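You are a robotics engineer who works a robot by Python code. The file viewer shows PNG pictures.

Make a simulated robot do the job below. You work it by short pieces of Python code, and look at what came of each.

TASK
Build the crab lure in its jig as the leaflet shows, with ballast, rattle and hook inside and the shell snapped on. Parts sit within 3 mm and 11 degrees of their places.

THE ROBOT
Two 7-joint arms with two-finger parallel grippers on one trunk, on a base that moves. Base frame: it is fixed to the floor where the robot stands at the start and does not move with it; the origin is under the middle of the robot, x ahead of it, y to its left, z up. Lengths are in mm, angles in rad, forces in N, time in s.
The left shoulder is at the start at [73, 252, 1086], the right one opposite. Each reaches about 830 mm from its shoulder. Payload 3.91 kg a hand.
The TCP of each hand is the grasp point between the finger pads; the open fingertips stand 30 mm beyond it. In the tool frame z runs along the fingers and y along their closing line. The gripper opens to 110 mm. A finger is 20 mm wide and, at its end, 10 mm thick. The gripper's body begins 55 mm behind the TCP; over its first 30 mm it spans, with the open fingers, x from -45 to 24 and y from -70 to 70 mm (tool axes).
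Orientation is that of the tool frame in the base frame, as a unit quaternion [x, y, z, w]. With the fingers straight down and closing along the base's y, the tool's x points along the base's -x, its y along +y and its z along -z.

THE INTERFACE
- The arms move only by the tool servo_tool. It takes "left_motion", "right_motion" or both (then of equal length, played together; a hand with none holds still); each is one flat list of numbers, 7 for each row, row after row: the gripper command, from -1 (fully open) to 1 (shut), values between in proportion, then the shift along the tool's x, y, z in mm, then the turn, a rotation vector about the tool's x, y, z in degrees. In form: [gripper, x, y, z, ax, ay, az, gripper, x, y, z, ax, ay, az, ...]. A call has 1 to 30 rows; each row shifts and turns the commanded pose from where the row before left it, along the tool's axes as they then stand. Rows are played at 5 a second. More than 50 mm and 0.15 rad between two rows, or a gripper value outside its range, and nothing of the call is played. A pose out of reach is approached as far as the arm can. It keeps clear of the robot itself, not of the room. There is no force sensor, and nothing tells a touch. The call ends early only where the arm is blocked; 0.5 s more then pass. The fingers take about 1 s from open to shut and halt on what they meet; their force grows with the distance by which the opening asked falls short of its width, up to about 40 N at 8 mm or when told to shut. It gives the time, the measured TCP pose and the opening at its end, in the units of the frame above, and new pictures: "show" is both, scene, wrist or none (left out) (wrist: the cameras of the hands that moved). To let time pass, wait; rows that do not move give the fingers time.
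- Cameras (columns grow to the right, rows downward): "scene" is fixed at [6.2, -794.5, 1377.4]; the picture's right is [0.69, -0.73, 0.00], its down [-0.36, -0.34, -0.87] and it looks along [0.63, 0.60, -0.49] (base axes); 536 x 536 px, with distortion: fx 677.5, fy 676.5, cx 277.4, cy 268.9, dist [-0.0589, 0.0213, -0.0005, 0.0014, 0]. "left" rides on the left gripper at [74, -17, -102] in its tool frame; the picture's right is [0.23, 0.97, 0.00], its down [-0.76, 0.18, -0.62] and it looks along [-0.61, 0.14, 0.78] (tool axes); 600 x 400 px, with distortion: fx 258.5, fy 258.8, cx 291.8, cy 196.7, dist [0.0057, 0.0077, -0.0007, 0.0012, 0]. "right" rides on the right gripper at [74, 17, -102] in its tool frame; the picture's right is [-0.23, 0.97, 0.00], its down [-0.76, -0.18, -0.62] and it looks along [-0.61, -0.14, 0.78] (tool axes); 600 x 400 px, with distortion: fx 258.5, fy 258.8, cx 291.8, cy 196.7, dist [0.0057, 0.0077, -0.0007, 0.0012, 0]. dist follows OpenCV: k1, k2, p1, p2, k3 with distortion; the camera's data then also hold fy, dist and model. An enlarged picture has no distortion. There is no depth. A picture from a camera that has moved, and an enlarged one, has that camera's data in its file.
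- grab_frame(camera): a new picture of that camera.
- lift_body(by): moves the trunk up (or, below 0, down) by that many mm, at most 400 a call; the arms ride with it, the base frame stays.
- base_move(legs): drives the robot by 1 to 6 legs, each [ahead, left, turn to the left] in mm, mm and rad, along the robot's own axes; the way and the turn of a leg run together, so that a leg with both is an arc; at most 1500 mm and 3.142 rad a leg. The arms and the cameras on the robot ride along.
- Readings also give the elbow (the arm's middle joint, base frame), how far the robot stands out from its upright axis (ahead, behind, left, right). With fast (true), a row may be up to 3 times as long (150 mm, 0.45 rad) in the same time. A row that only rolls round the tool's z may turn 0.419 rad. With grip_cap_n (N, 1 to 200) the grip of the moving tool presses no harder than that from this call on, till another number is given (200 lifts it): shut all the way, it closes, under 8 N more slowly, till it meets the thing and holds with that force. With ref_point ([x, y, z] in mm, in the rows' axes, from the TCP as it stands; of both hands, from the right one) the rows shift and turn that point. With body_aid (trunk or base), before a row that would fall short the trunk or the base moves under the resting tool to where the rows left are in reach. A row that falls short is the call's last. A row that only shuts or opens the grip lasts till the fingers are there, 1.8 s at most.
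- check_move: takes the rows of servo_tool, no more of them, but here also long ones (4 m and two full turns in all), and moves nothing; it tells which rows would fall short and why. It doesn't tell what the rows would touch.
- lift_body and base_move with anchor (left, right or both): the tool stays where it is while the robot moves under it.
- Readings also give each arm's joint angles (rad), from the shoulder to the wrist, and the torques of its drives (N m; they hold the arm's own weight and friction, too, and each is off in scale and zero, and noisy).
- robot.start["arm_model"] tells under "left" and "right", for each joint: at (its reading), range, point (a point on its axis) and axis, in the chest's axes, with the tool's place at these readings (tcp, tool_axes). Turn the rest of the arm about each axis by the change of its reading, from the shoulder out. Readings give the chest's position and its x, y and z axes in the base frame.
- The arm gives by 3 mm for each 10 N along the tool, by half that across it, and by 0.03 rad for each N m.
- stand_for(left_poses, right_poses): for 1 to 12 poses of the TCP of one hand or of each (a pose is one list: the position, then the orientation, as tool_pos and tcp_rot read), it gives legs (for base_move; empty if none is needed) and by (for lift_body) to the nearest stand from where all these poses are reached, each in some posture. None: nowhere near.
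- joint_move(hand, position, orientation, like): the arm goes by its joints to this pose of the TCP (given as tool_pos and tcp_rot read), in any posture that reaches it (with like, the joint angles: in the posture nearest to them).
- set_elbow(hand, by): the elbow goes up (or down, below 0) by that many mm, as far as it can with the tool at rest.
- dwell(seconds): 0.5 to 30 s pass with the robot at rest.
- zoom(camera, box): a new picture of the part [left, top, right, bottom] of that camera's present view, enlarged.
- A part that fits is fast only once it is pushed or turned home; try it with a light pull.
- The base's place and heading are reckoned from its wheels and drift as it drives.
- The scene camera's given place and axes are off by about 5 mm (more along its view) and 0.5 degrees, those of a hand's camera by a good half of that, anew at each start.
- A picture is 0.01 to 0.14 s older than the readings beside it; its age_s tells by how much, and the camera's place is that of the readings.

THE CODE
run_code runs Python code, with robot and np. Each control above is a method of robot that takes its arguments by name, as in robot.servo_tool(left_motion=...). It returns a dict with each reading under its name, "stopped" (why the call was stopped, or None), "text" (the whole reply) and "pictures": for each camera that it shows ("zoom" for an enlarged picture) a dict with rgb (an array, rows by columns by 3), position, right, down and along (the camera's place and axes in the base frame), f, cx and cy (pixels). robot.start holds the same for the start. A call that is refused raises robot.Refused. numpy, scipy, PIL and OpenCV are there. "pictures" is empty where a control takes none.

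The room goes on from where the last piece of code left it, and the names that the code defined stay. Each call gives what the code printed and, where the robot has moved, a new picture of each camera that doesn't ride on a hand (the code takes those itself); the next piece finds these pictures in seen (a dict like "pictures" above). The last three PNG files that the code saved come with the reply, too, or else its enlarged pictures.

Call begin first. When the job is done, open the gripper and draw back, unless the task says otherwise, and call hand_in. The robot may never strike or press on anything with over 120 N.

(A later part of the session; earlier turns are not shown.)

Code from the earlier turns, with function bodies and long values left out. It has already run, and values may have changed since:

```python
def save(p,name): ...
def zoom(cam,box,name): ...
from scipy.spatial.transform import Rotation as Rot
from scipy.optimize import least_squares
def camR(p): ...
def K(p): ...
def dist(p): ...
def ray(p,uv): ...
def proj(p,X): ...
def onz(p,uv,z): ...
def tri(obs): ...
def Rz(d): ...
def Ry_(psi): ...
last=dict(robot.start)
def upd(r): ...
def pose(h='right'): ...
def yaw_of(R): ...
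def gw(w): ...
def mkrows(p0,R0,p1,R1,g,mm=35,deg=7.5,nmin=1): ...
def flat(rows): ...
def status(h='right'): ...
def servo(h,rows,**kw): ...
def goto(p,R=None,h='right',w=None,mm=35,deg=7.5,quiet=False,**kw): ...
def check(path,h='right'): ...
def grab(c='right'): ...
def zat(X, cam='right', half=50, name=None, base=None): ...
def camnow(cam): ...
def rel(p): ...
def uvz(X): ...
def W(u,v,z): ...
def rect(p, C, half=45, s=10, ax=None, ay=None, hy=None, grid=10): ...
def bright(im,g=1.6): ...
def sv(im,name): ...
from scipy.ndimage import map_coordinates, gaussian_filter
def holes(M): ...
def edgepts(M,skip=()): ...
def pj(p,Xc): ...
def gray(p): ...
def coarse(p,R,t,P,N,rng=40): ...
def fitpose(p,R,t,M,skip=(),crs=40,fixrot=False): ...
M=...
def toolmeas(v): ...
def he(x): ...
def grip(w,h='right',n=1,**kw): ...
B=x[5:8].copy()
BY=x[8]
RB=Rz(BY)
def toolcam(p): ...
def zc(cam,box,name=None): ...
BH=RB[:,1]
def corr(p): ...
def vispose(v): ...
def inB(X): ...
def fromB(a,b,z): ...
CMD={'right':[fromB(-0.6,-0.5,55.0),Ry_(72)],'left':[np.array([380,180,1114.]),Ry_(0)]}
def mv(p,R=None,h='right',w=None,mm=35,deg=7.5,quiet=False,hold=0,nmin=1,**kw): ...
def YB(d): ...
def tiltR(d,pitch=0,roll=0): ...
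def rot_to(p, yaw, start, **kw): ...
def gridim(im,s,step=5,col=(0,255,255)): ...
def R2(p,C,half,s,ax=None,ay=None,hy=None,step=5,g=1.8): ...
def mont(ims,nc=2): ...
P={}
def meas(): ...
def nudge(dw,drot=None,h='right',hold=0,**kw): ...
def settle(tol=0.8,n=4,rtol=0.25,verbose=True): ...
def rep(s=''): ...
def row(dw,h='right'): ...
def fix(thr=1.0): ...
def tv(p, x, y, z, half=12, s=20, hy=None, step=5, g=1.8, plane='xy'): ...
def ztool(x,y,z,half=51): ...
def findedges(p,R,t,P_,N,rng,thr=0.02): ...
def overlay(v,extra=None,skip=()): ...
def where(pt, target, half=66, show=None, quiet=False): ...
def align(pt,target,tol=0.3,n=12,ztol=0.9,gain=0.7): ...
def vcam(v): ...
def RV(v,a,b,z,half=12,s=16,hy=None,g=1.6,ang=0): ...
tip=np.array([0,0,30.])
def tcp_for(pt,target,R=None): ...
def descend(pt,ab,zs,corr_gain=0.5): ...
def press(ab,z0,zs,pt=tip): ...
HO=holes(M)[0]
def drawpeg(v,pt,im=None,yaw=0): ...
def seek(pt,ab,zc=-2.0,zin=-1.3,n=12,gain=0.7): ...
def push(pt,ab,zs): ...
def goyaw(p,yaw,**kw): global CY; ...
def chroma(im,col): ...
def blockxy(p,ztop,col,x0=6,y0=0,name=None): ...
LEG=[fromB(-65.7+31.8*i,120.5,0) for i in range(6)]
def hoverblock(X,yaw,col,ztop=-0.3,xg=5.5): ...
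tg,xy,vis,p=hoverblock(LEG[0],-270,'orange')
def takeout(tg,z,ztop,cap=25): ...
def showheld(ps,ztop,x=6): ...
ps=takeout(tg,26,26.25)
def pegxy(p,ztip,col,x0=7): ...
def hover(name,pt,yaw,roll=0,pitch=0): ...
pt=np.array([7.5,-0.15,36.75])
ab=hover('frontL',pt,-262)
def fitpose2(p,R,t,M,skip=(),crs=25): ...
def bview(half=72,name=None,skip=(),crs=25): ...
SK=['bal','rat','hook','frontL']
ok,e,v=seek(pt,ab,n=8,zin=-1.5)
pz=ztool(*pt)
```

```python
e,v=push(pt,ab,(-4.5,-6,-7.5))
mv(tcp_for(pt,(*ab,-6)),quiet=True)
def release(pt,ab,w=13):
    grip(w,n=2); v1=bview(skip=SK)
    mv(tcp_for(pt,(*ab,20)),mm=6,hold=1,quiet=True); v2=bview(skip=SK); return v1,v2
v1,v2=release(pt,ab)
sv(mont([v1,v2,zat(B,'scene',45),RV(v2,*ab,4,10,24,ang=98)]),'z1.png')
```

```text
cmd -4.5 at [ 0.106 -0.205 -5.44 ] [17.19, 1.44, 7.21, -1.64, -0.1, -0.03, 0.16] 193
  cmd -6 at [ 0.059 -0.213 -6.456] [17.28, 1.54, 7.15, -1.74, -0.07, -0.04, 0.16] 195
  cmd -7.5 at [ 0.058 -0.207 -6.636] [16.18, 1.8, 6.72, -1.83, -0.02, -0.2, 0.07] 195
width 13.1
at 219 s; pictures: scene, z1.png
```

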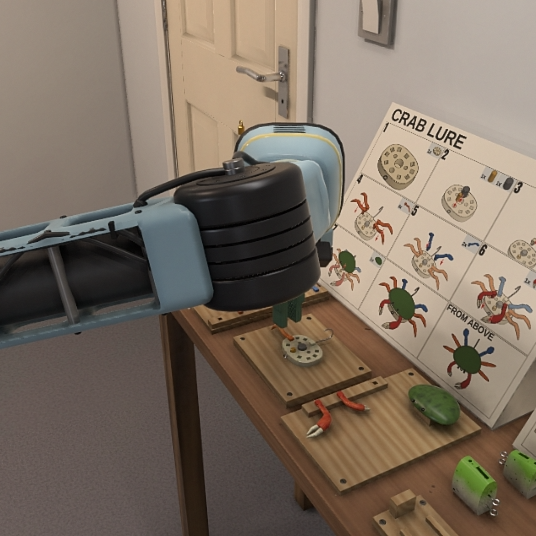

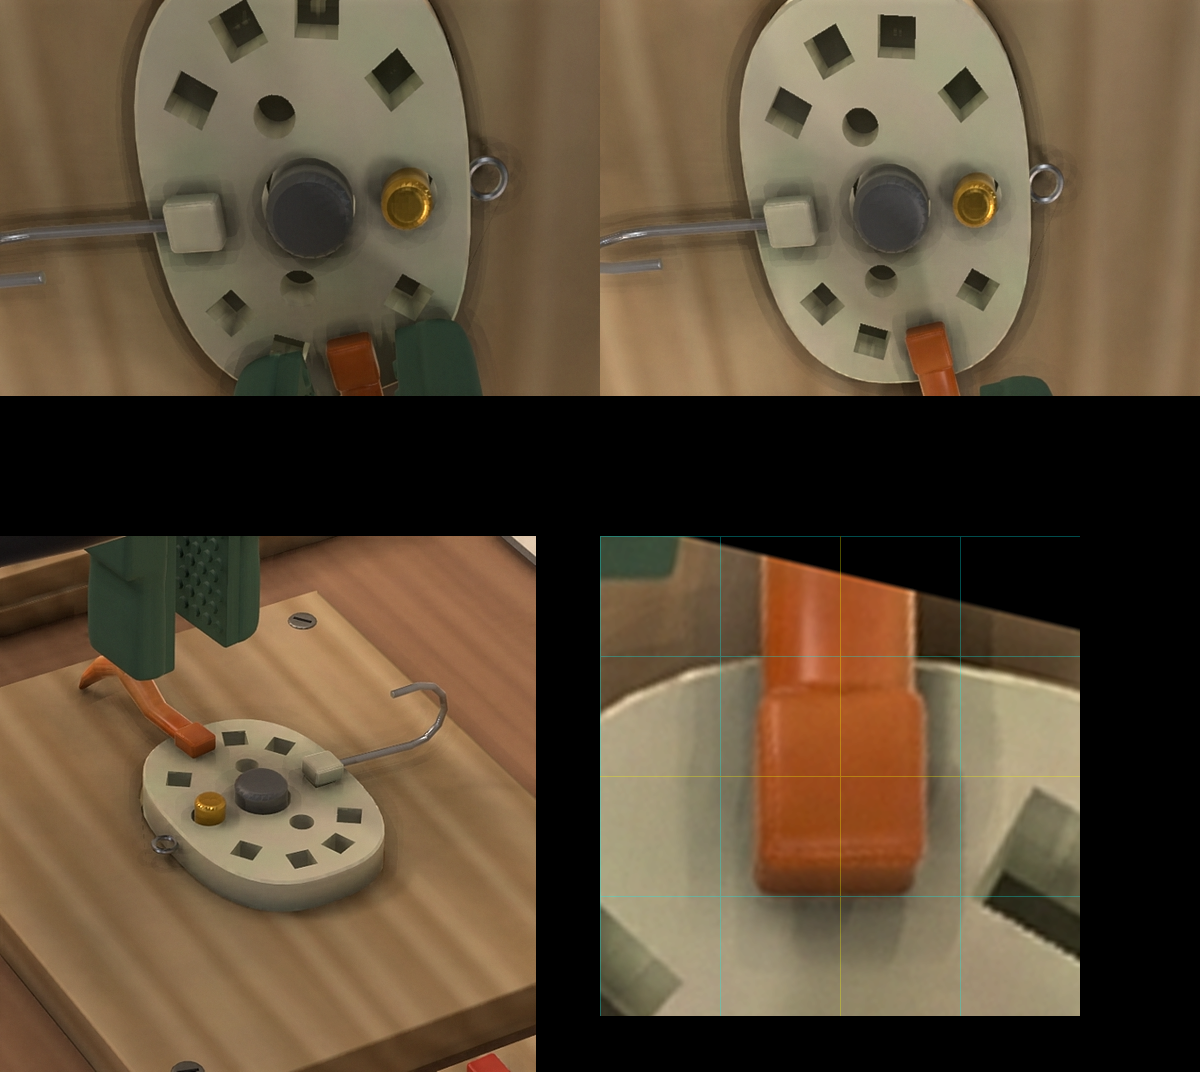

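```python
def pressroot(name,r=2,zs=(6,4,2,0)):
    a,b,an=HO[name]; c=(a+r*np.cos(np.radians(an)),b+r*np.sin(np.radians(an)))
    grip(0); v=press(c,13,zs)
    mv(tcp_for(tip,(*c,30)),mm=6,w=16,hold=1,quiet=True); v2=bview(skip=SK); return v2
v2=pressroot('frontL',zs=(7,5,3,1,-1))
sv(mont([zat(B,'scene',45),RV(v2,*ab,4,10,24,ang=98)]),'z1.png')
```

```text
width 0.3
  start [ 0.447  0.055 -0.338]
  cmd 7 at [-0.035 -0.859  6.055] [17.71, 1.12, 7.34, -1.67] 207
  cmd 5 at [-0.722 -0.475  4.468] [16.46, 2.16, 6.55, -1.72] 204
  cmd 3 at [-0.511 -0.466  4.517] [13.92, 2.33, 5.54, -1.57] 200
  cmd 1 at [-0.408 -0.469  4.481] [12.9, 2.82, 5.12, -0.72] 204
  cmd -1 at [-0.425 -0.563  4.631] [11.36, 1.6, 3.91, -1.23] 210
at 226 s; pictures: scene, z1.png
```

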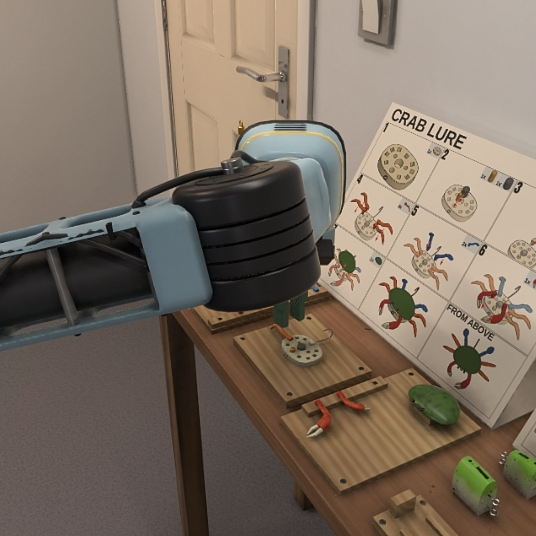

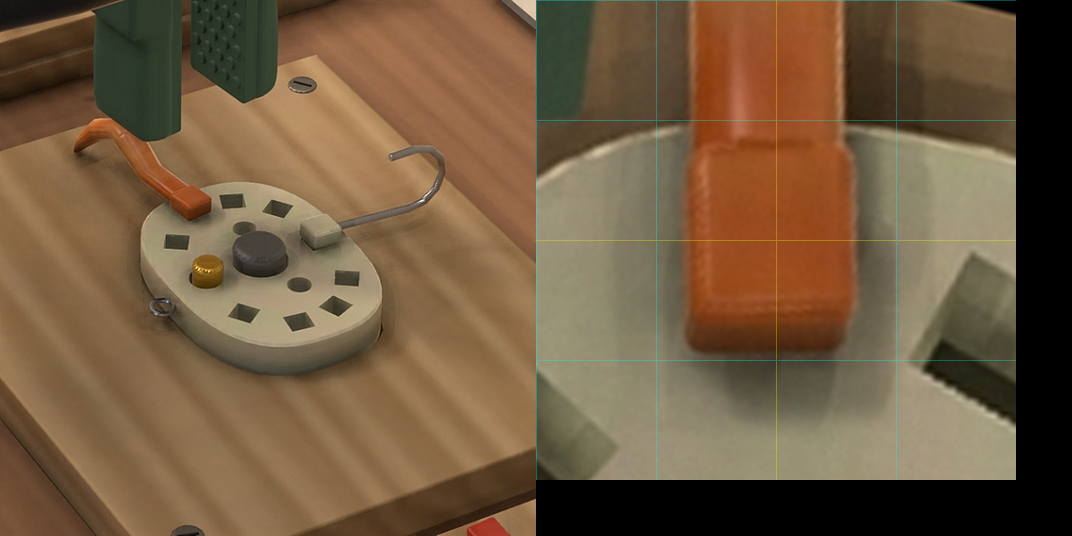

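```python
def pulltest(name):
    a,b,an=HO[name]; ph=np.array([6,0,30.]); ab=(a,b)
    mv(tcp_for(ph,(*ab,8)),mm=6,hold=1,quiet=True); e,v=align(ph,(*ab,8),tol=.5,n=5,gain=.6)
    mv(tcp_for(ph,(*ab,0.7)),mm=2,quiet=True); e,v=where(ph,(*ab,0))
    grip(0,grip_cap_n=12,n=2); e,v=where(ph,(*ab,0)); z0=ztool(6,0,30)
    mv(tcp_for(ph,(*ab,3.2)),mm=1.3,quiet=True); e,v=where(ph,(*ab,0)); z1=ztool(6,0,30)
    mv(tcp_for(ph,(*ab,0.2)),mm=1.3,quiet=True); e,v2=where(ph,(*ab,0))
    grip(14,n=2); mv(tcp_for(ph,(*ab,30)),mm=6,hold=1,quiet=True); v2=bview(skip=SK)
    sv(mont([z0,z1,RV(v2,*ab,4,10,20,ang=an)]),'z1.png')
pulltest('frontL')
```

```text
al [-0.95  -0.813 -0.567] 214
  al [ 0.522 -0.566 -0.298] 226
  al [ 0.331 -0.519 -0.388] 225
  al [ 0.768  0.385 -0.383] 234
  al [ 0.769  0.394 -0.465] 231
  off [-1.423  0.771  0.963] rerr [-0.262  0.104 -0.342] n 181 fit 0.22 rd-vis [-0.617 -0.483  0.408]
width 6.3
  off [-0.781  0.448  1.123] rerr [ 0.005 -0.07  -0.818] n 189 fit 0.22 rd-vis [-0.666 -0.746 -0.095]
  off [-0.727  0.492  3.638] rerr [-0.027 -0.144 -0.734] n 200 fit 0.20 rd-vis [-0.742  0.133 -0.017]
  off [-0.753  0.395  1.097] rerr [-0.046 -0.118 -0.793] n 200 fit 0.22 rd-vis [0.016 0.753 0.211]
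width 13.1
at 235 s; pictures: scene, z1.png
```

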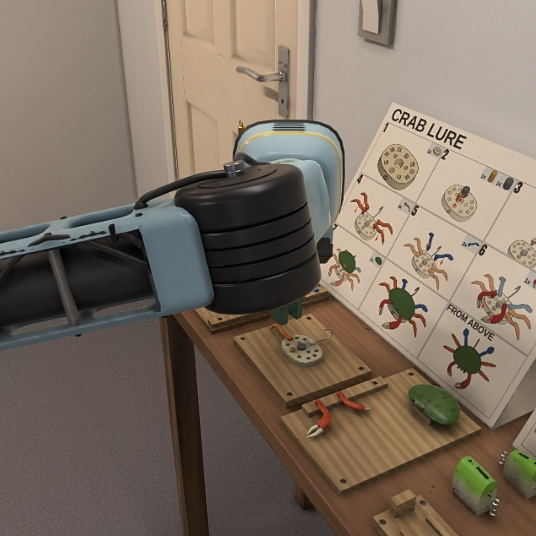

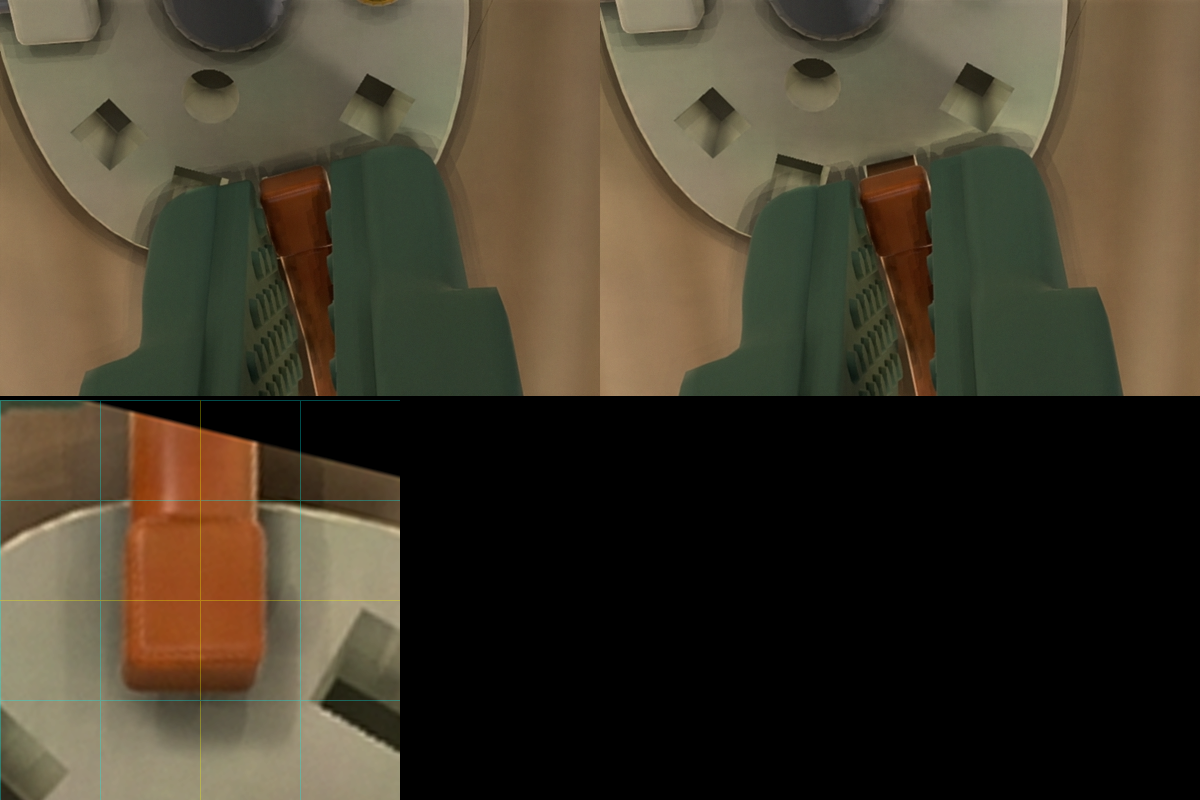

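```python
def lowerblock(tg,zt,col,xg=6.0,ztop=0.0,n=10):
    mv(tg+[0,0,zt+2],mm=4,quiet=True); mv(tg+[0,0,zt],quiet=True)
    for i in range(n):
        t,Q=meas(); z=inB(t)[2]; xy,vis=blockxy(ztool(5,0,28),z-ztop,col); print('  z %.2f'%z,xy)
        if abs(xy[1]+.15)<.4 and abs(xy[0]-xg)<.9 and abs(z-zt)<.45: break
        if i<n-1: nudge((CMD['right'][1]@np.array([xy[0]-xg,xy[1]+.15,0])+[0,0,zt-z])*.6)
    return z-ztop,xy,vis
mv(CMD['right'][0]+[0,0,12],quiet=True)
goyaw(fromB(-30,100,70),-270)
tg,xy,vis,p=hoverblock(LEG[1],-270,'orange',ztop=0)
zt,xy,vis=lowerblock(tg,27.3,'orange')
ps=takeout(tg,27.3,zt); showheld(ps,zt); print(zt)
```

```text
t 236.9 at [-32.739 101.556  72.023] err [-2.739  1.556  2.023] rerr [0.026 0.16  0.143] w 13.1 q7 2.773
  fix [ 0.816 -1.071 -0.155] -> [ 0.921  1.157 -1.403]
  block in tool [ 5.061 -1.35 ] q7 2.829
  z 26.95 [ 5.307 -0.45 ]
width 5.9
w 5.9
26.949673456282763
at 245 s; pictures: scene, z1.png
```

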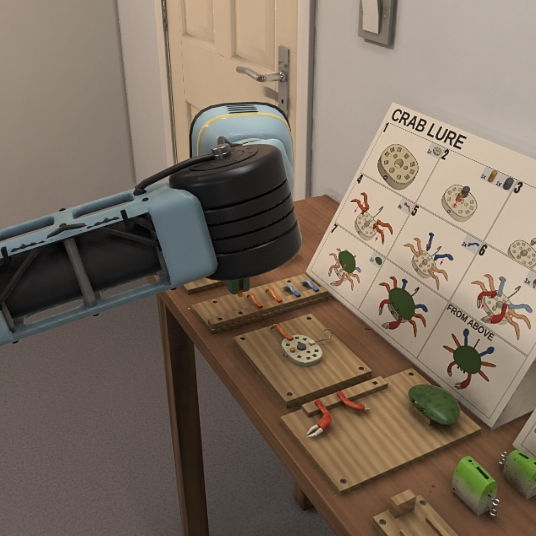

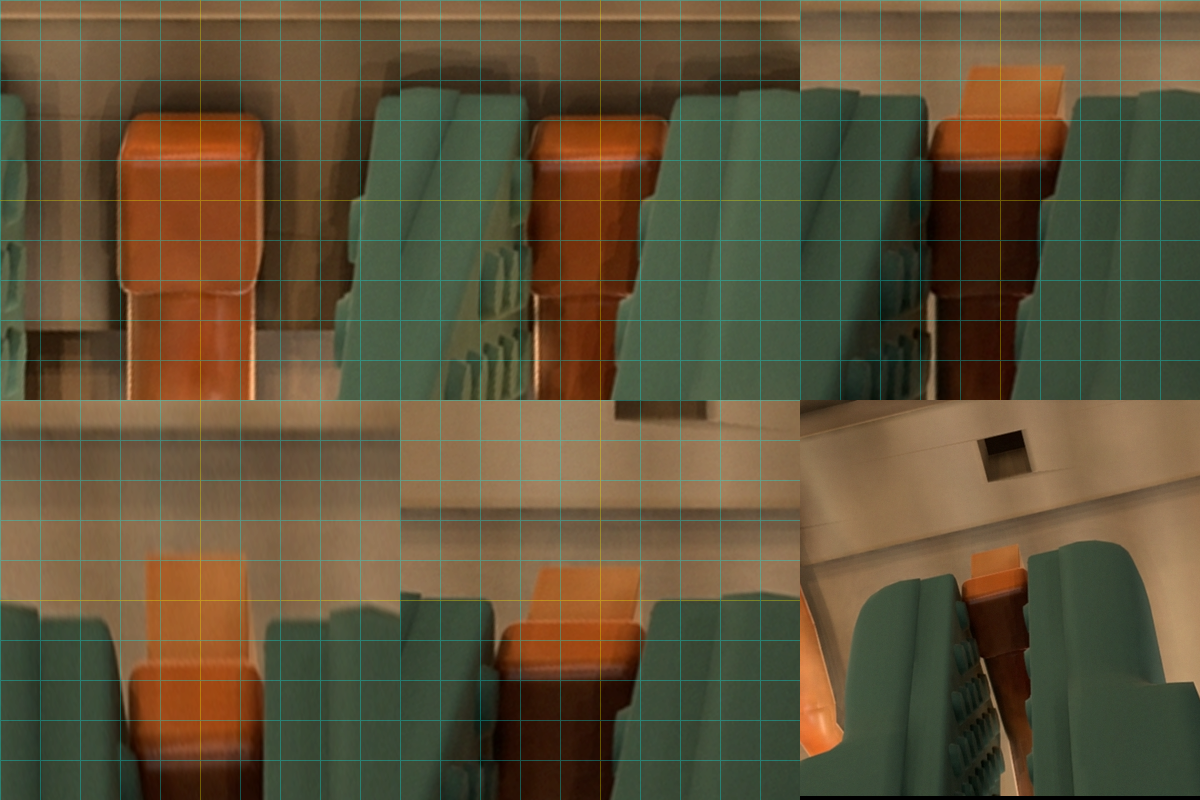

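```python
def pegxy(p,ztip,col,x0=6):
    s=30;half=8
    im=rect(toolcam(p),np.array([x0+1,0,ztip]),half,s,np.array([0,1.,0]),np.array([-1.,0,0])); c=gaussian_filter(chroma(im,col),1.5)
    prof=c[:,int(6.5*s):int(9.5*s)].mean(1); bg=np.median(prof[:40]); d=np.gradient(prof)
    i0=np.where(prof>bg+0.22)[0][0]; i=max(0,i0-15)+np.argmax(d[max(0,i0-15):i0+10])
    pr=np.gradient(c[i+8:i+16].mean(0)); l=np.argmax(pr); r=np.argmin(pr)
    print('  peg width',(r-l)/s)
    return np.array([x0+1-(i-half*s)/s-2.5,((l+r)/2-half*s)/s+0.05,ztip])
print(pegxy(ps[2],zt+11,'orange'))
pt=np.array([5.15,-0.45,37.95]); SK=['bal','rat','hook','frontL','rearL']
mv(CMD['right'][0]+[0,0,12],quiet=True)
print(check([(tcp_for(pt,(6,22.5,35),YB(-292)),YB(-292)),(tcp_for(pt,(6,22.5,-5),YB(-292)),YB(-292))]))
ab=hover('rearL',pt,-292)
```

```text
peg width 5.133333333333334
[ 5.2   -0.483 37.95 ]
every row is in reach
t 246.5 at [ 8.499 27.63  74.323] err [0.987 0.186 1.373] rerr [-0.144  0.312  0.077] w 5.9 q7 2.965
  off [ 0.36  -0.725  0.634] rerr [ 0.043 -0.028 -0.628] n 215 fit 0.02 rd-vis [-1.104  0.468  0.023]
  off [ 0.322 -0.632 -1.02 ] rerr [ 0.048 -0.02  -0.807] n 215 fit 0.02 rd-vis [ 0.658  0.052 -1.058]
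  al [-0.029  0.597  0.363] 210
  al [-0.133  0.465  0.109] 206
  al [-0.157  0.47   0.094] 208
  al [ 0.842 -0.214  0.172] 206
  al [0.476 0.003 0.199] 208
  al [0.506 0.064 0.304] 210
  al [ 0.001 -0.725  0.283] 206
  al [-0.952 -0.267  0.31 ] 207
at 253 s; pictures: scene, z1.png
```

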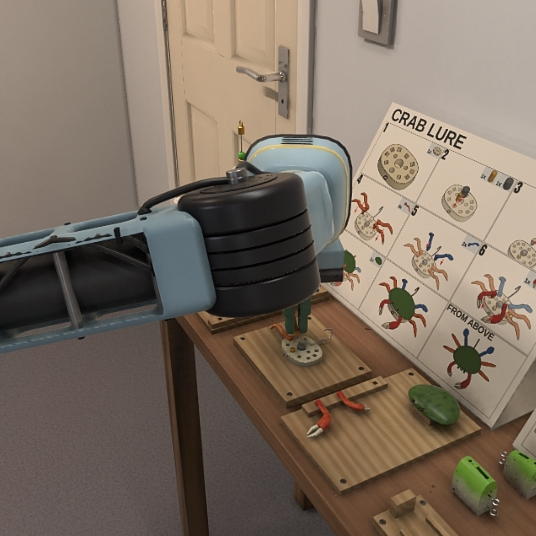

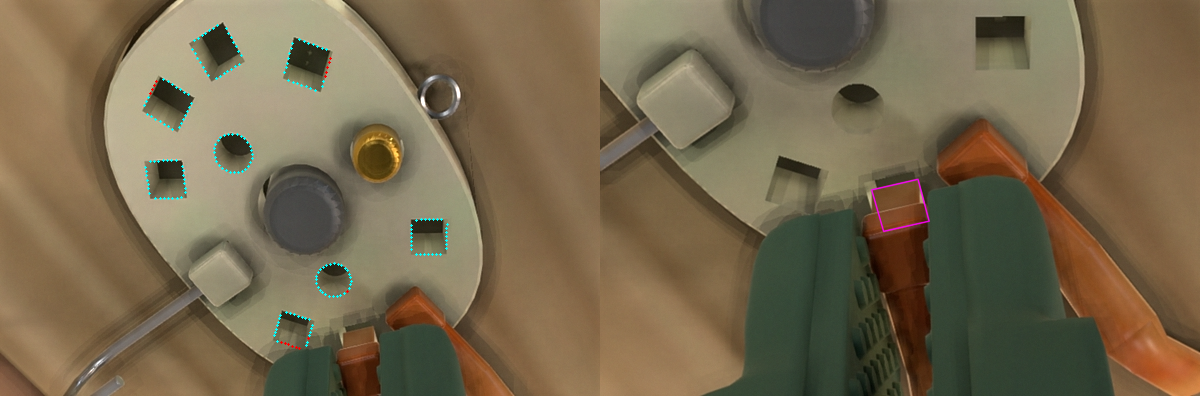

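```python
nudge(RB@np.array([.45,.15,0]))
ok,e,v=seek(pt,ab,n=10,zin=-1.4,zc=-2.2)
pz=ztool(*pt); sv(mont([overlay(v,skip=SK),drawpeg(pz,pt,bright(pz['rgb'],1.5).copy())]),'z1.png')
```

```text
seek [-0.171  0.146 -3.469] 17.54 190
at 255 s; pictures: scene, z1.png
```

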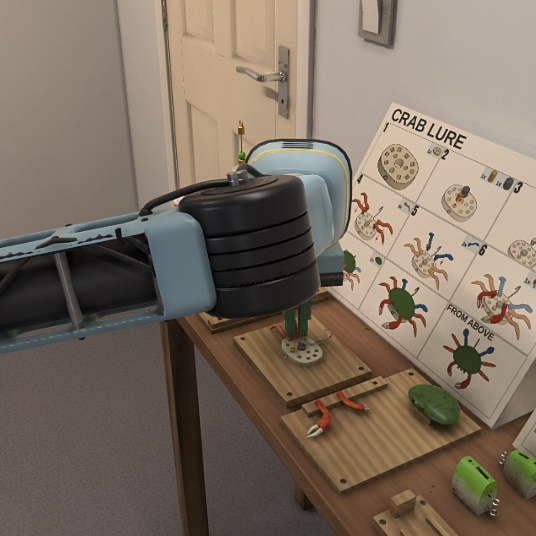

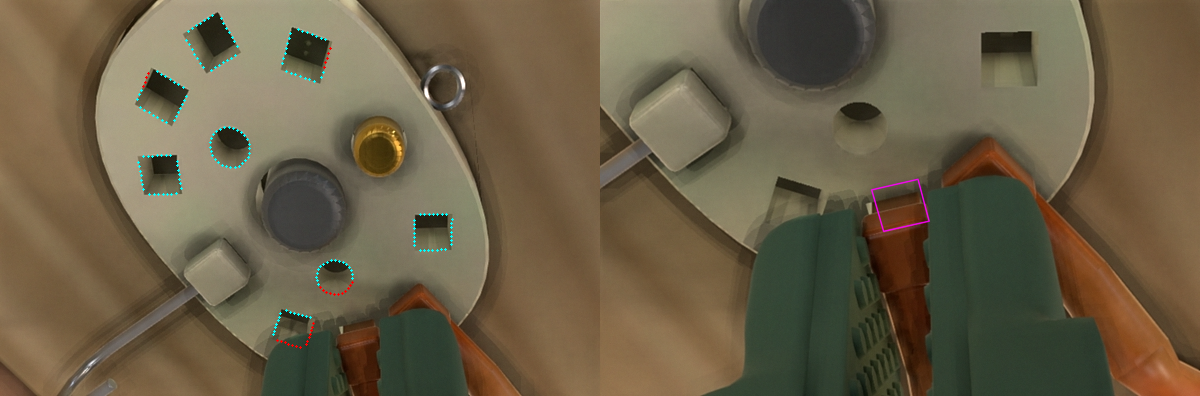

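```python
v1,v2=release(pt,ab,w=10)
sv(mont([v1,v2,zat(B,'scene',45),RV(v2,*ab,4,10,24,ang=68)]),'z1.png')
```

```text
width 9.9
at 257 s; pictures: scene, z1.png
```

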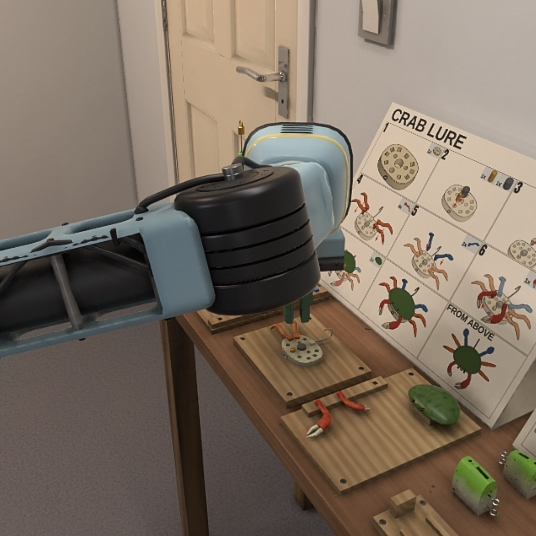

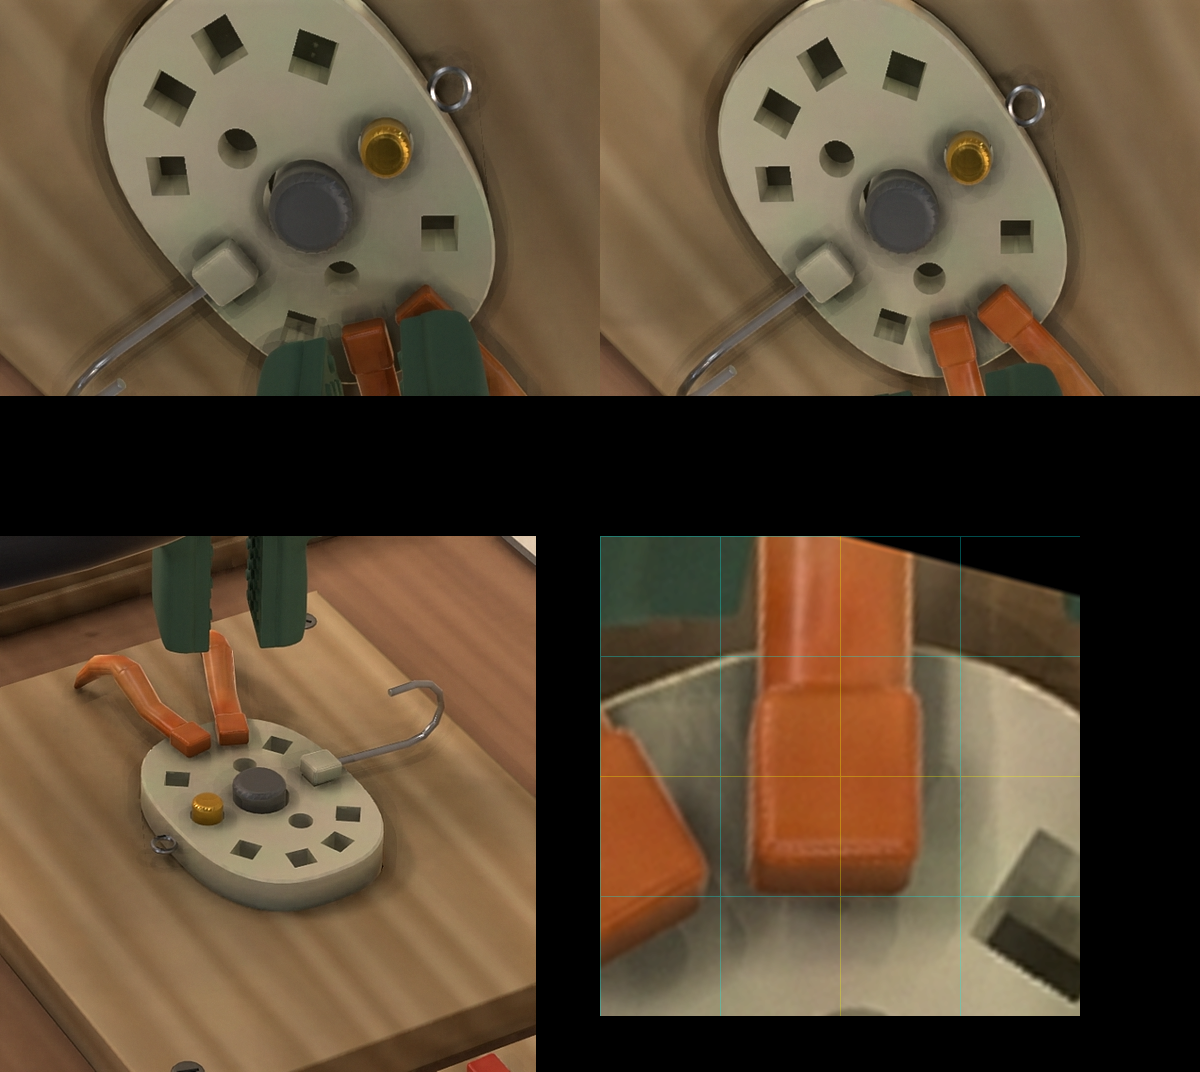

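```python
def fetch(X,yaw,col,ztop=0.0,zt=27.3,via=None):
    p=CMD['right'][0].copy(); p[2]=B[2]+75; mv(p,quiet=True)
    q=X.copy(); q[2]=B[2]+75
    if via is not None: goyaw(via,yaw)
    else: goyaw(q-YB(yaw)@np.array([5.5,0,0]),yaw)
    tg,xy,vis,p=hoverblock(X,yaw,col,ztop=ztop)
    assert abs(xy[0]-5.5)<3.5 and abs(xy[1])<2.6,xy
    d=YB(yaw)@np.array([xy[0]-6,xy[1]+.15,0])*.6; tg=tg+d
    z,xy,vis=lowerblock(tg,zt,col,ztop=ztop)
    ps=takeout(tg,zt,z); showheld(ps,z); import shutil; shutil.move('z1.png','z0.png')
    pt=pegxy(ps[2],z+11,col); print('pt',pt)
    assert 5<last['right_gripper_width']<7
    p=CMD['right'][0].copy(); p[2]=B[2]+75; mv(p,quiet=True)
    return pt,ps
pt,ps=fetch(LEG[2],-270,'orange',via=fromB(0,100,75))
SK+=['frontR']
ab=hover('frontR',pt,-98)
```

```text
t 259.0 at [-0.702 99.746 74.123] err [-0.702 -0.254 -0.877] rerr [-0.067  0.093  0.143] w 9.9 q7 2.674
  fix [ 1.133  5.334 -3.176] -> [ 0.959  6.623 -2.05 ]
  block in tool [ 0.012 -0.9  ] q7 2.723
Traceback (most recent call last):
  File "code66", line 16, in <module>
    pt,ps=fetch(LEG[2],-270,'orange',via=fromB(0,100,75))
          ~~~~~^^^^^^^^^^^^^^^^^^^^^^^^^^^^^^^^^^^^^^^^^^
  File "code66", line 8, in fetch
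    assert abs(xy[0]-5.5)<3.5 and abs(xy[1])<2.6,xy
           ^^^^^^^^^^^^^^^^^^^^^^^^^^^^^^^^^^^^^
AssertionError: [ 0.012 -0.9  ]
at 261 s; pictures: scene, 690_zoom.png
```

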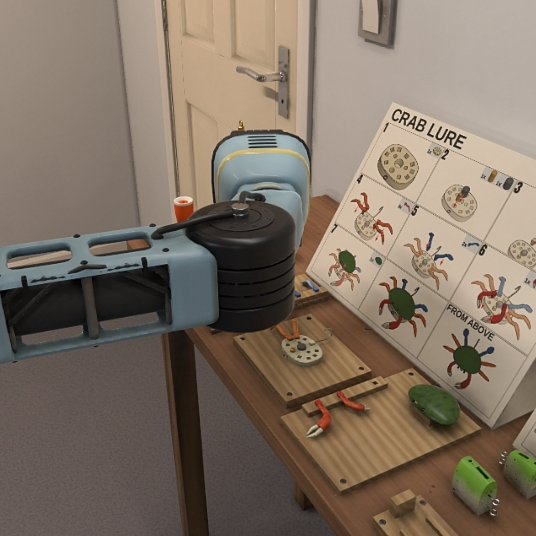

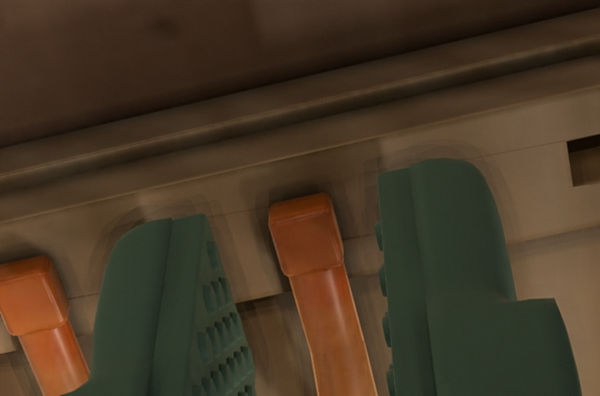

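```python
print(last['text']); t,Q=pose(); print(inB(t),inB(CMD['right'][0]),Rot.from_matrix(Q@CMD['right'][1].T).as_rotvec(degrees=True))
save(grab(),'z1.png'); save(grab('left'),'z2.png')
```

```text
taken
[ -2.317 119.033  38.223] [ -2.1 126.   36. ] [0.093 0.067 0.143]
at 261 s; pictures: z1.png, z2.png
```

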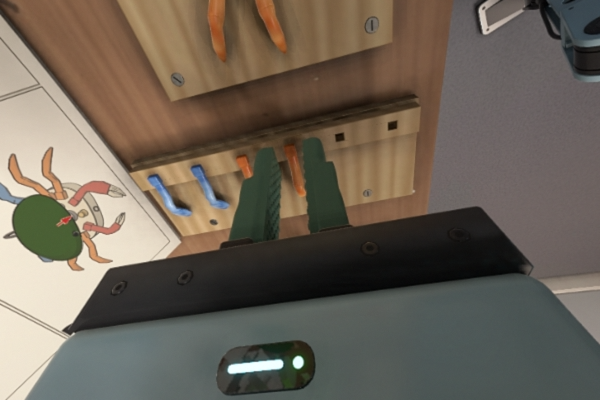

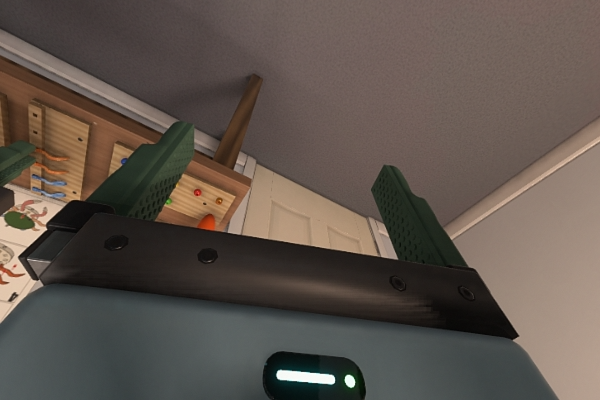

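```python
r=upd(robot.dwell(seconds=.5)); print(r['text']); print(inB(pose()[0]))
print(robot.check_move(right_motion=flat([row(6*BH)]))['text'])
```

```text
t: 262.0
left_tool_pos: [380.6, 177.3, 1115.1]
left_tcp_rot: [0.0, 1.0, 0.0, 0.0]
left_gripper_width: 110.2
left_joint angles: [2.567, 0.764, -1.391, 2.053, -1.026, 1.836, -1.747]
left_joint torques: [13.07, -0.94, 7.36, -3.72, -0.15, -0.23, -0.22]
left_elbow: [304.3, 458.1, 1206.8]
right_tool_pos: [595.9, -202.9, 878.3]
right_tcp_rot: [-0.585, 0.811, 0.001, 0.0]
right_gripper_width: 16.0
right_joint angles: [-1.054, 2.562, 1.541, 1.41, -1.578, 1.531, 2.723]
right_joint torques: [19.29, -0.24, 7.77, -0.39, 0.05, -0.01, 0.1]
right_elbow: [368.3, -409.3, 1082.4]
trunk travel left (down, up): [-350.0, 164.0]
robot x, y, heading: [0.1, 0.4, -0.001]
stands out: [657.0, 306.0, 529.0, 478.0]
chest position: [56.8, 1.0, 1098.0]
chest axes: [[0.8606, 0.0, -0.5093], [0.0, 1.0, 0.0], [0.5093, 0.0, 0.8606]]
[ -2.317 119.033  38.223]
right hand would fall short: row 1 (row 1: joint 2 at its end (1 is at the shoulder); short by 6.0 mm and 0.0 rad; another posture of the arm reaches the last pose; with body_aid the robot looks for a place from which the rows are in reach)
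at 262 s; pictures: scene
```

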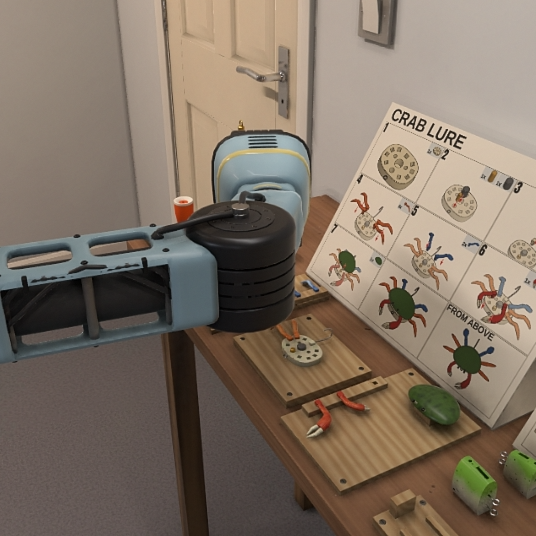

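```python
CMD['right'][0]=pose()[0]
mv(CMD['right'][0]+[0,0,50]-10*BH,mm=15); mv(fromB(-30,-60,150)); 
r=upd(robot.base_move(legs=[[45,120,0]])); print(r['text'])
CMD['right']=list(pose()); CMD['left']=list(pose('left')); print(inB(pose()[0]),yaw_of(pose()[1])-BY)
```

```text
t 263.2 at [ -2.678 108.786  89.023] err [-0.362 -0.246  0.8  ] rerr [0.093 0.067 0.143] w 16.0 q7 2.71
t 264.9 at [-31.537 -61.838 152.023] err [-1.537 -1.838  2.023] rerr [0.    0.    0.143] w 16.0 q7 2.548
t: 266.7
left_tool_pos: [425.3, 300.9, 1113.7]
left_tcp_rot: [0.0, 1.0, 0.0, 0.0]
left_gripper_width: 110.2
left_joint angles: [2.569, 0.764, -1.389, 2.053, -1.025, 1.836, -1.747]
left_joint torques: [13.14, -1.55, 6.91, -3.69, -0.21, -0.15, -0.18]
left_elbow: [350.1, 585.1, 1208.1]
right_tool_pos: [556.9, -241.8, 991.3]
right_tcp_rot: [-0.585, 0.811, 0.001, 0.0]
right_gripper_width: 16.0
right_joint angles: [-0.682, 2.082, 1.382, 1.724, -1.382, 1.667, 2.548]
right_joint torques: [13.94, 3.08, 7.8, -1.65, 0.1, -0.12, 0.06]
right_elbow: [296.5, -404.9, 1149.2]
trunk travel left (down, up): [-351.0, 163.0]
robot x, y, heading: [43.8, 125.3, -0.002]
stands out: [572.0, 306.0, 529.0, 600.0]
chest position: [100.6, 122.1, 1097.6]
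chest axes: [[0.8601, 0.0008, -0.51], [-0.0006, 1.0, 0.0006], [0.51, -0.0002, 0.8601]]
[-26.928  69.753 151.223] 90.14287838241528
at 267 s; pictures: scene
```

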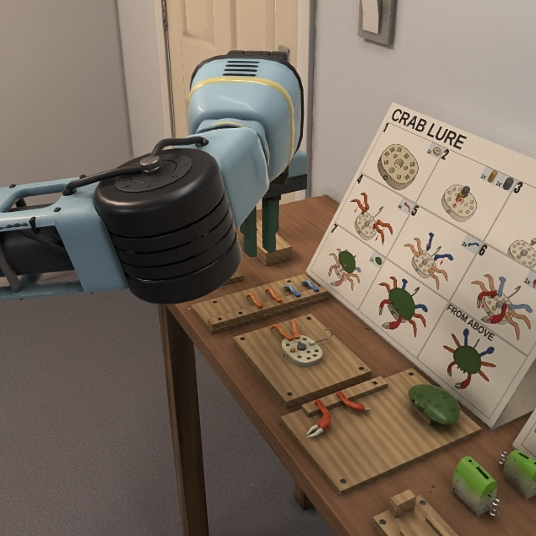

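```python
CMD['right'][1]=YB(-270)
SK=['bal','rat','hook','frontL','rearL']
mv(fromB(0,20,90),YB(-270),hold=1); D=[]
for i in range(4):
    mv(fromB(3*i-4,20,62+(i%2)*4),hold=1,quiet=True)
    v=bview(skip=SK,crs=45); t,Q=vispose(v); tm,Qm=meas(); D.append(tm-t); print(RB.T@(tm-t),Rot.from_matrix(Qm@Q.T).as_rotvec(degrees=True),v['e'][2].sum(),v['err'],RB.T@(tm-CMD['right'][0]))
sv(overlay(v,skip=SK),'z1.png')
print(check([(fromB(93,126,60),YB(-270)),(fromB(93,126,26),YB(-270))]))
```

```text
t 267.8 at [ 1.078 21.767 90.723] err [1.078 1.767 0.723] rerr [-0.041  0.253  0.396] w 16.0 q7 2.386
[ 0.15   3.35  -0.004] [0.028 0.028 1.31 ] 221 0.0059966549597463325 [-0.364  2.071  0.578]
[ 0.28   3.303 -0.111] [ 0.015 -0.045  1.348] 224 0.005678829344274416 [-0.34   1.498 -0.45 ]
[0.193 3.487 0.382] [-0.018 -0.01   1.253] 222 0.008847352433149352 [-0.366 -0.053 -0.319]
[0.291 3.821 0.115] [-0.031 -0.013  1.316] 219 0.008623462101073714 [-0.69 -0.21 -0.16]
every row is in reach
at 270 s; pictures: scene, z1.png
```

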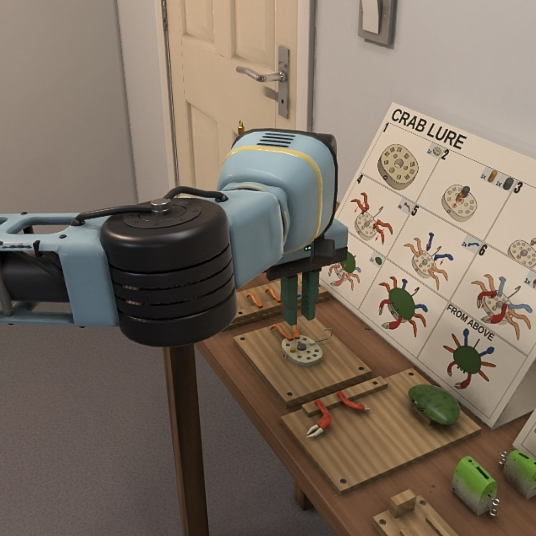

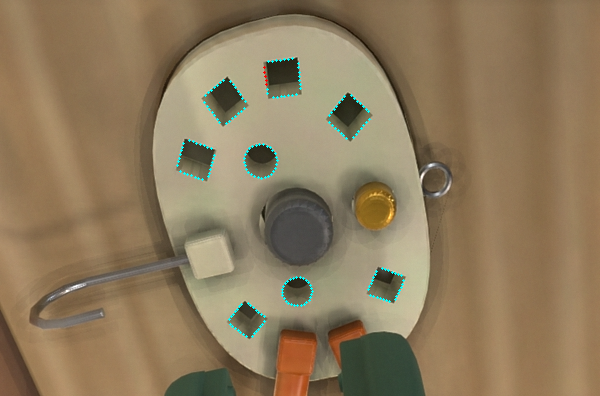

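```python
dB=RB@np.array([.9,3.2,0]); B=B+dB
LEG=[x+dB for x in LEG]; P={k:x+dB for k,x in P.items()}
pt,ps=fetch(LEG[2],-270,'orange',via=fromB(0,100,75))
SK+=['frontR']
ab=hover('frontR',pt,-98)
```

```text
t 272.1 at [-0.722 99.899 73.323] err [-0.722 -0.101 -1.677] rerr [-0.067  0.093  0.143] w 16.0 q7 2.546
  fix [ 1.228 -0.152  0.196] -> [-0.747  0.647  0.334]
  block in tool [4.788 0.2  ] q7 2.594
  z 26.84 [ 6.38 -0.25]
  z 26.89 [ 6.38 -0.25]
width 5.8
w 5.8
  peg width 5.3
pt [ 7.033 -0.167 37.889]
t 286.1 at [ -4.734 -30.014  72.123] err [ 0.08   0.474 -0.766] rerr [-0.037 -0.158  0.23 ] w 5.8 q7 -0.714
  off [ 1.3   -1.571  1.311] rerr [-0.017 -0.003 -1.209] n 196 fit 0.02 rd-vis [-0.176  1.057  0.652]
  off [-0.601 -0.246  0.191] rerr [ 0.03  -0.077 -1.002] n 196 fit 0.01 rd-vis [0.341 1.302 0.343]
  al [0.022 0.605 0.167] 195
  al [-0.299  0.182 -1.134] 194
  al [-0.229  0.211 -0.226] 195
at 290 s; pictures: scene, z0.png, z1.png
```

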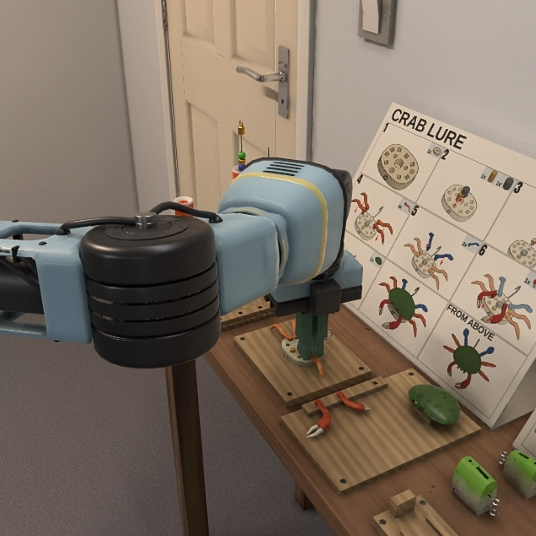

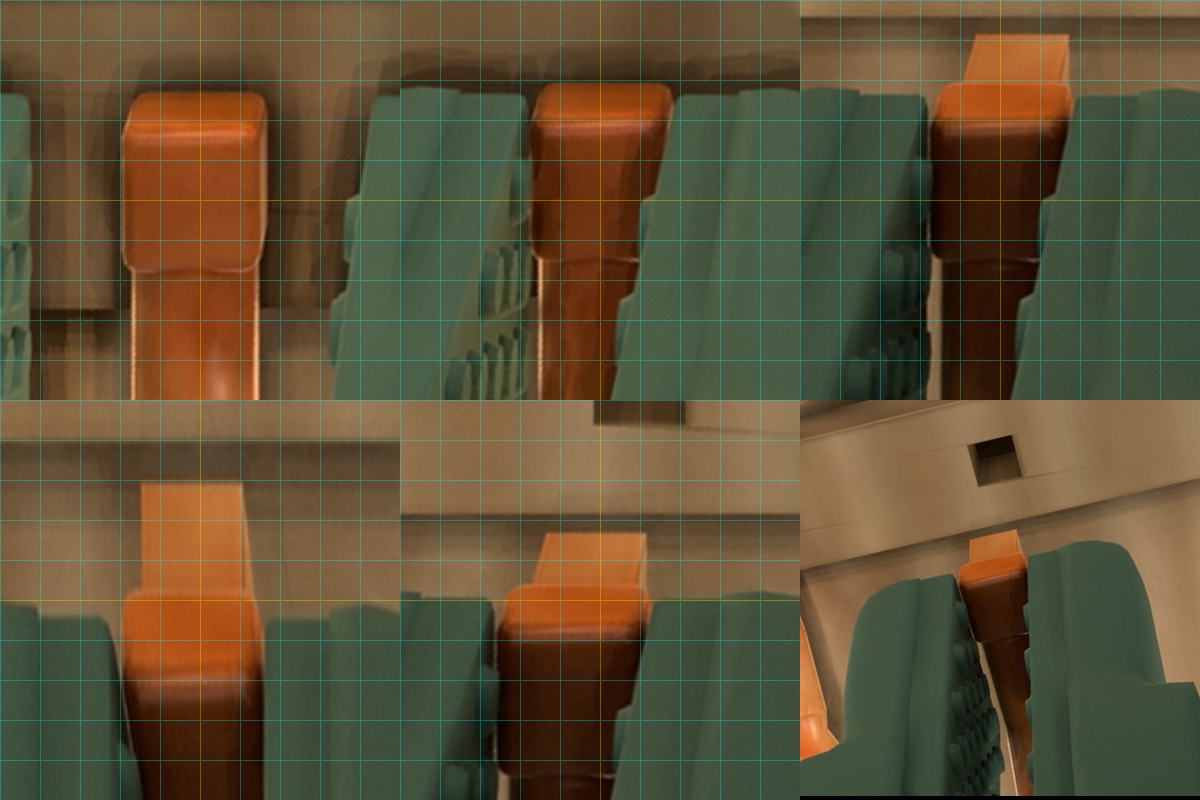

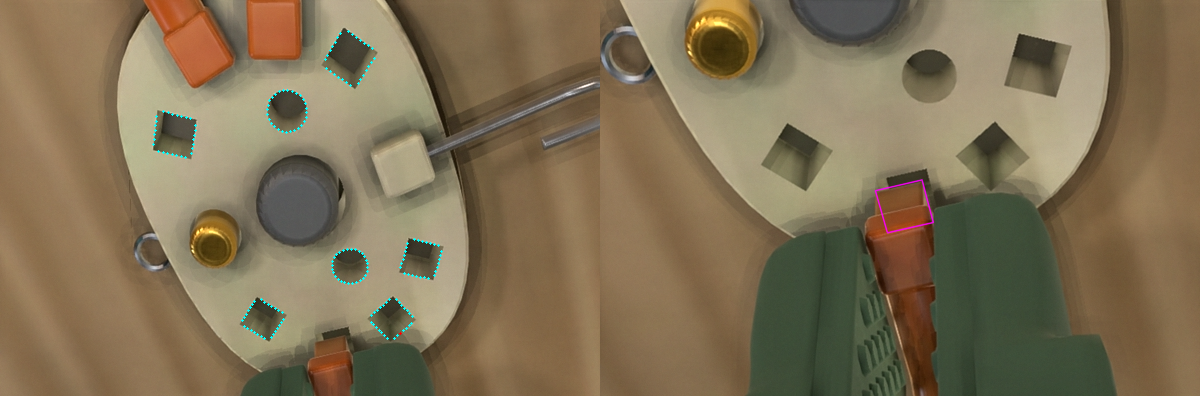

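```python
pt[0]=6.9
ok,e,v=seek(pt,ab,n=10,zin=-1.4,zc=-2.2)
pz=ztool(*pt); ims=[drawpeg(pz,pt,bright(pz['rgb'],1.5).copy())]
if ok:
    e,v=push(pt,ab,(-4,-6))
    if e[2]<-4.5:
        v1,v2=release(pt,ab,w=11); ims+=[v2,zat(B,'scene',45),RV(v2,*ab,4,10,24,ang=-98)]
sv(mont(ims),'z1.png')
```

```text
seek [ 0.443  0.081 -2.158] 12.69 182
  cmd -4 at [ 0.175  0.135 -3.615] [12.61, 3.92, 7.37, -1.79, -0.14, 0.0, 0.12] 182
  cmd -6 at [-0.049  0.193 -5.499] [12.41, 2.74, 7.0, -1.71, -0.2, 0.25, 0.09] 182
width 11.0
at 295 s; pictures: scene, z1.png
```

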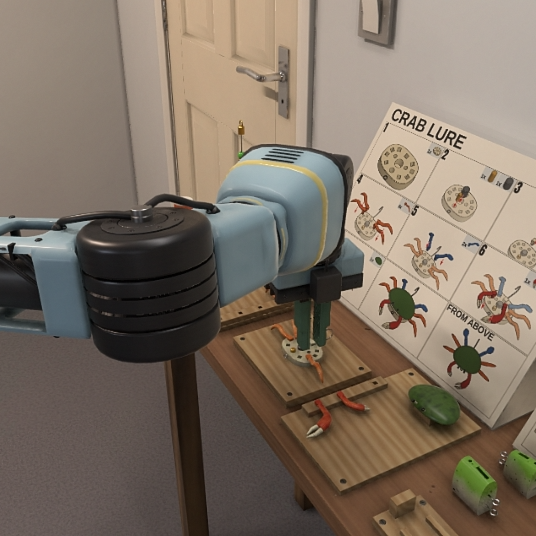

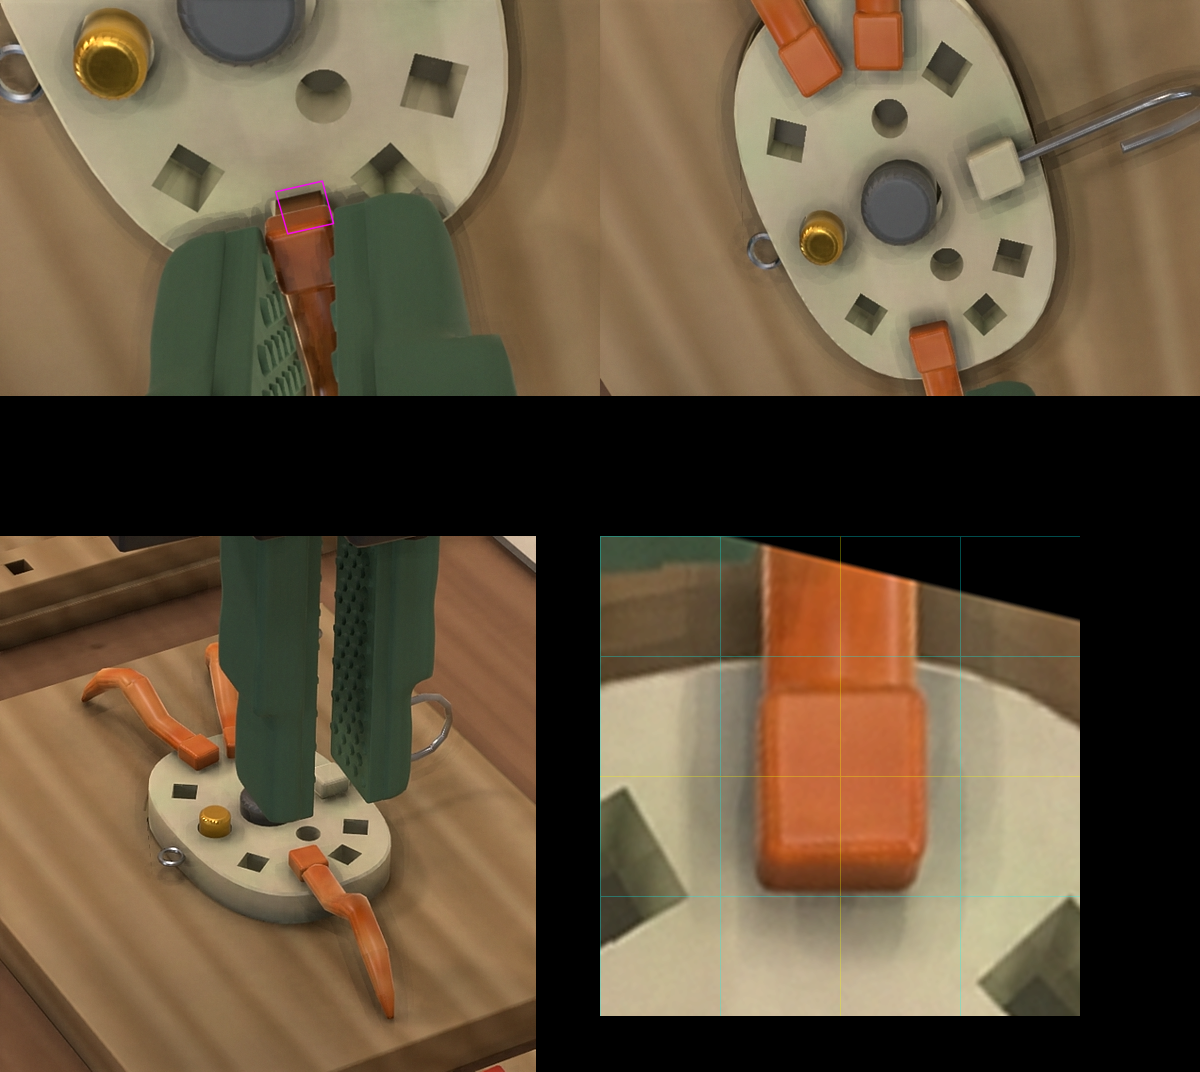

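```python
pt,ps=fetch(LEG[3],-270,'orange',via=fromB(10,80,75))
SK+=['rearR']
ab=hover('rearR',pt,-68)
```

```text
t 301.4 at [ 9.715 80.722 73.823] err [-0.285  0.722 -1.177] rerr [-0.041  0.253  0.143] w 11.0 q7 2.457
  fix [ 2.248 -2.611  0.098] -> [0.424 0.975 1.995]
  block in tool [ 4.515 -0.5  ] q7 2.471
  z 28.28 [3.378 1.2  ]
  z 26.06 [5.399 1.   ]
  z 26.93 [ 6.432 -0.7  ]
  z 26.49 [ 6.222 -0.4  ]
  z 27.44 [ 6.233 -0.35 ]
width 5.9
w 5.9
  peg width 5.066666666666666
pt [ 6.233 -0.483 38.436]
t 318.1 at [  7.284 -30.31   72.523] err [-1.5   -2.211 -0.913] rerr [-0.01   0.324  0.345] w 5.9 q7 -1.271
  off [-0.433 -2.037  0.047] rerr [-0.166  0.159 -0.881] n 164 fit 0.02 rd-vis [ 0.881 -0.437 -0.629]
  off [-0.199  0.594  0.503] rerr [-0.163  0.138 -0.845] n 165 fit 0.01 rd-vis [-0.035  1.606  0.455]
  al [ 0.142  1.346 -0.426] 163
  al [0.99  0.642 0.919] 166
  al [0.16  1.35  0.206] 166
  al [-0.277  0.39   0.913] 164
  al [-0.327  0.361  0.996] 165
  al [ 0.116 -0.34  -0.377] 164
at 324 s; pictures: scene, z0.png, z1.png
```

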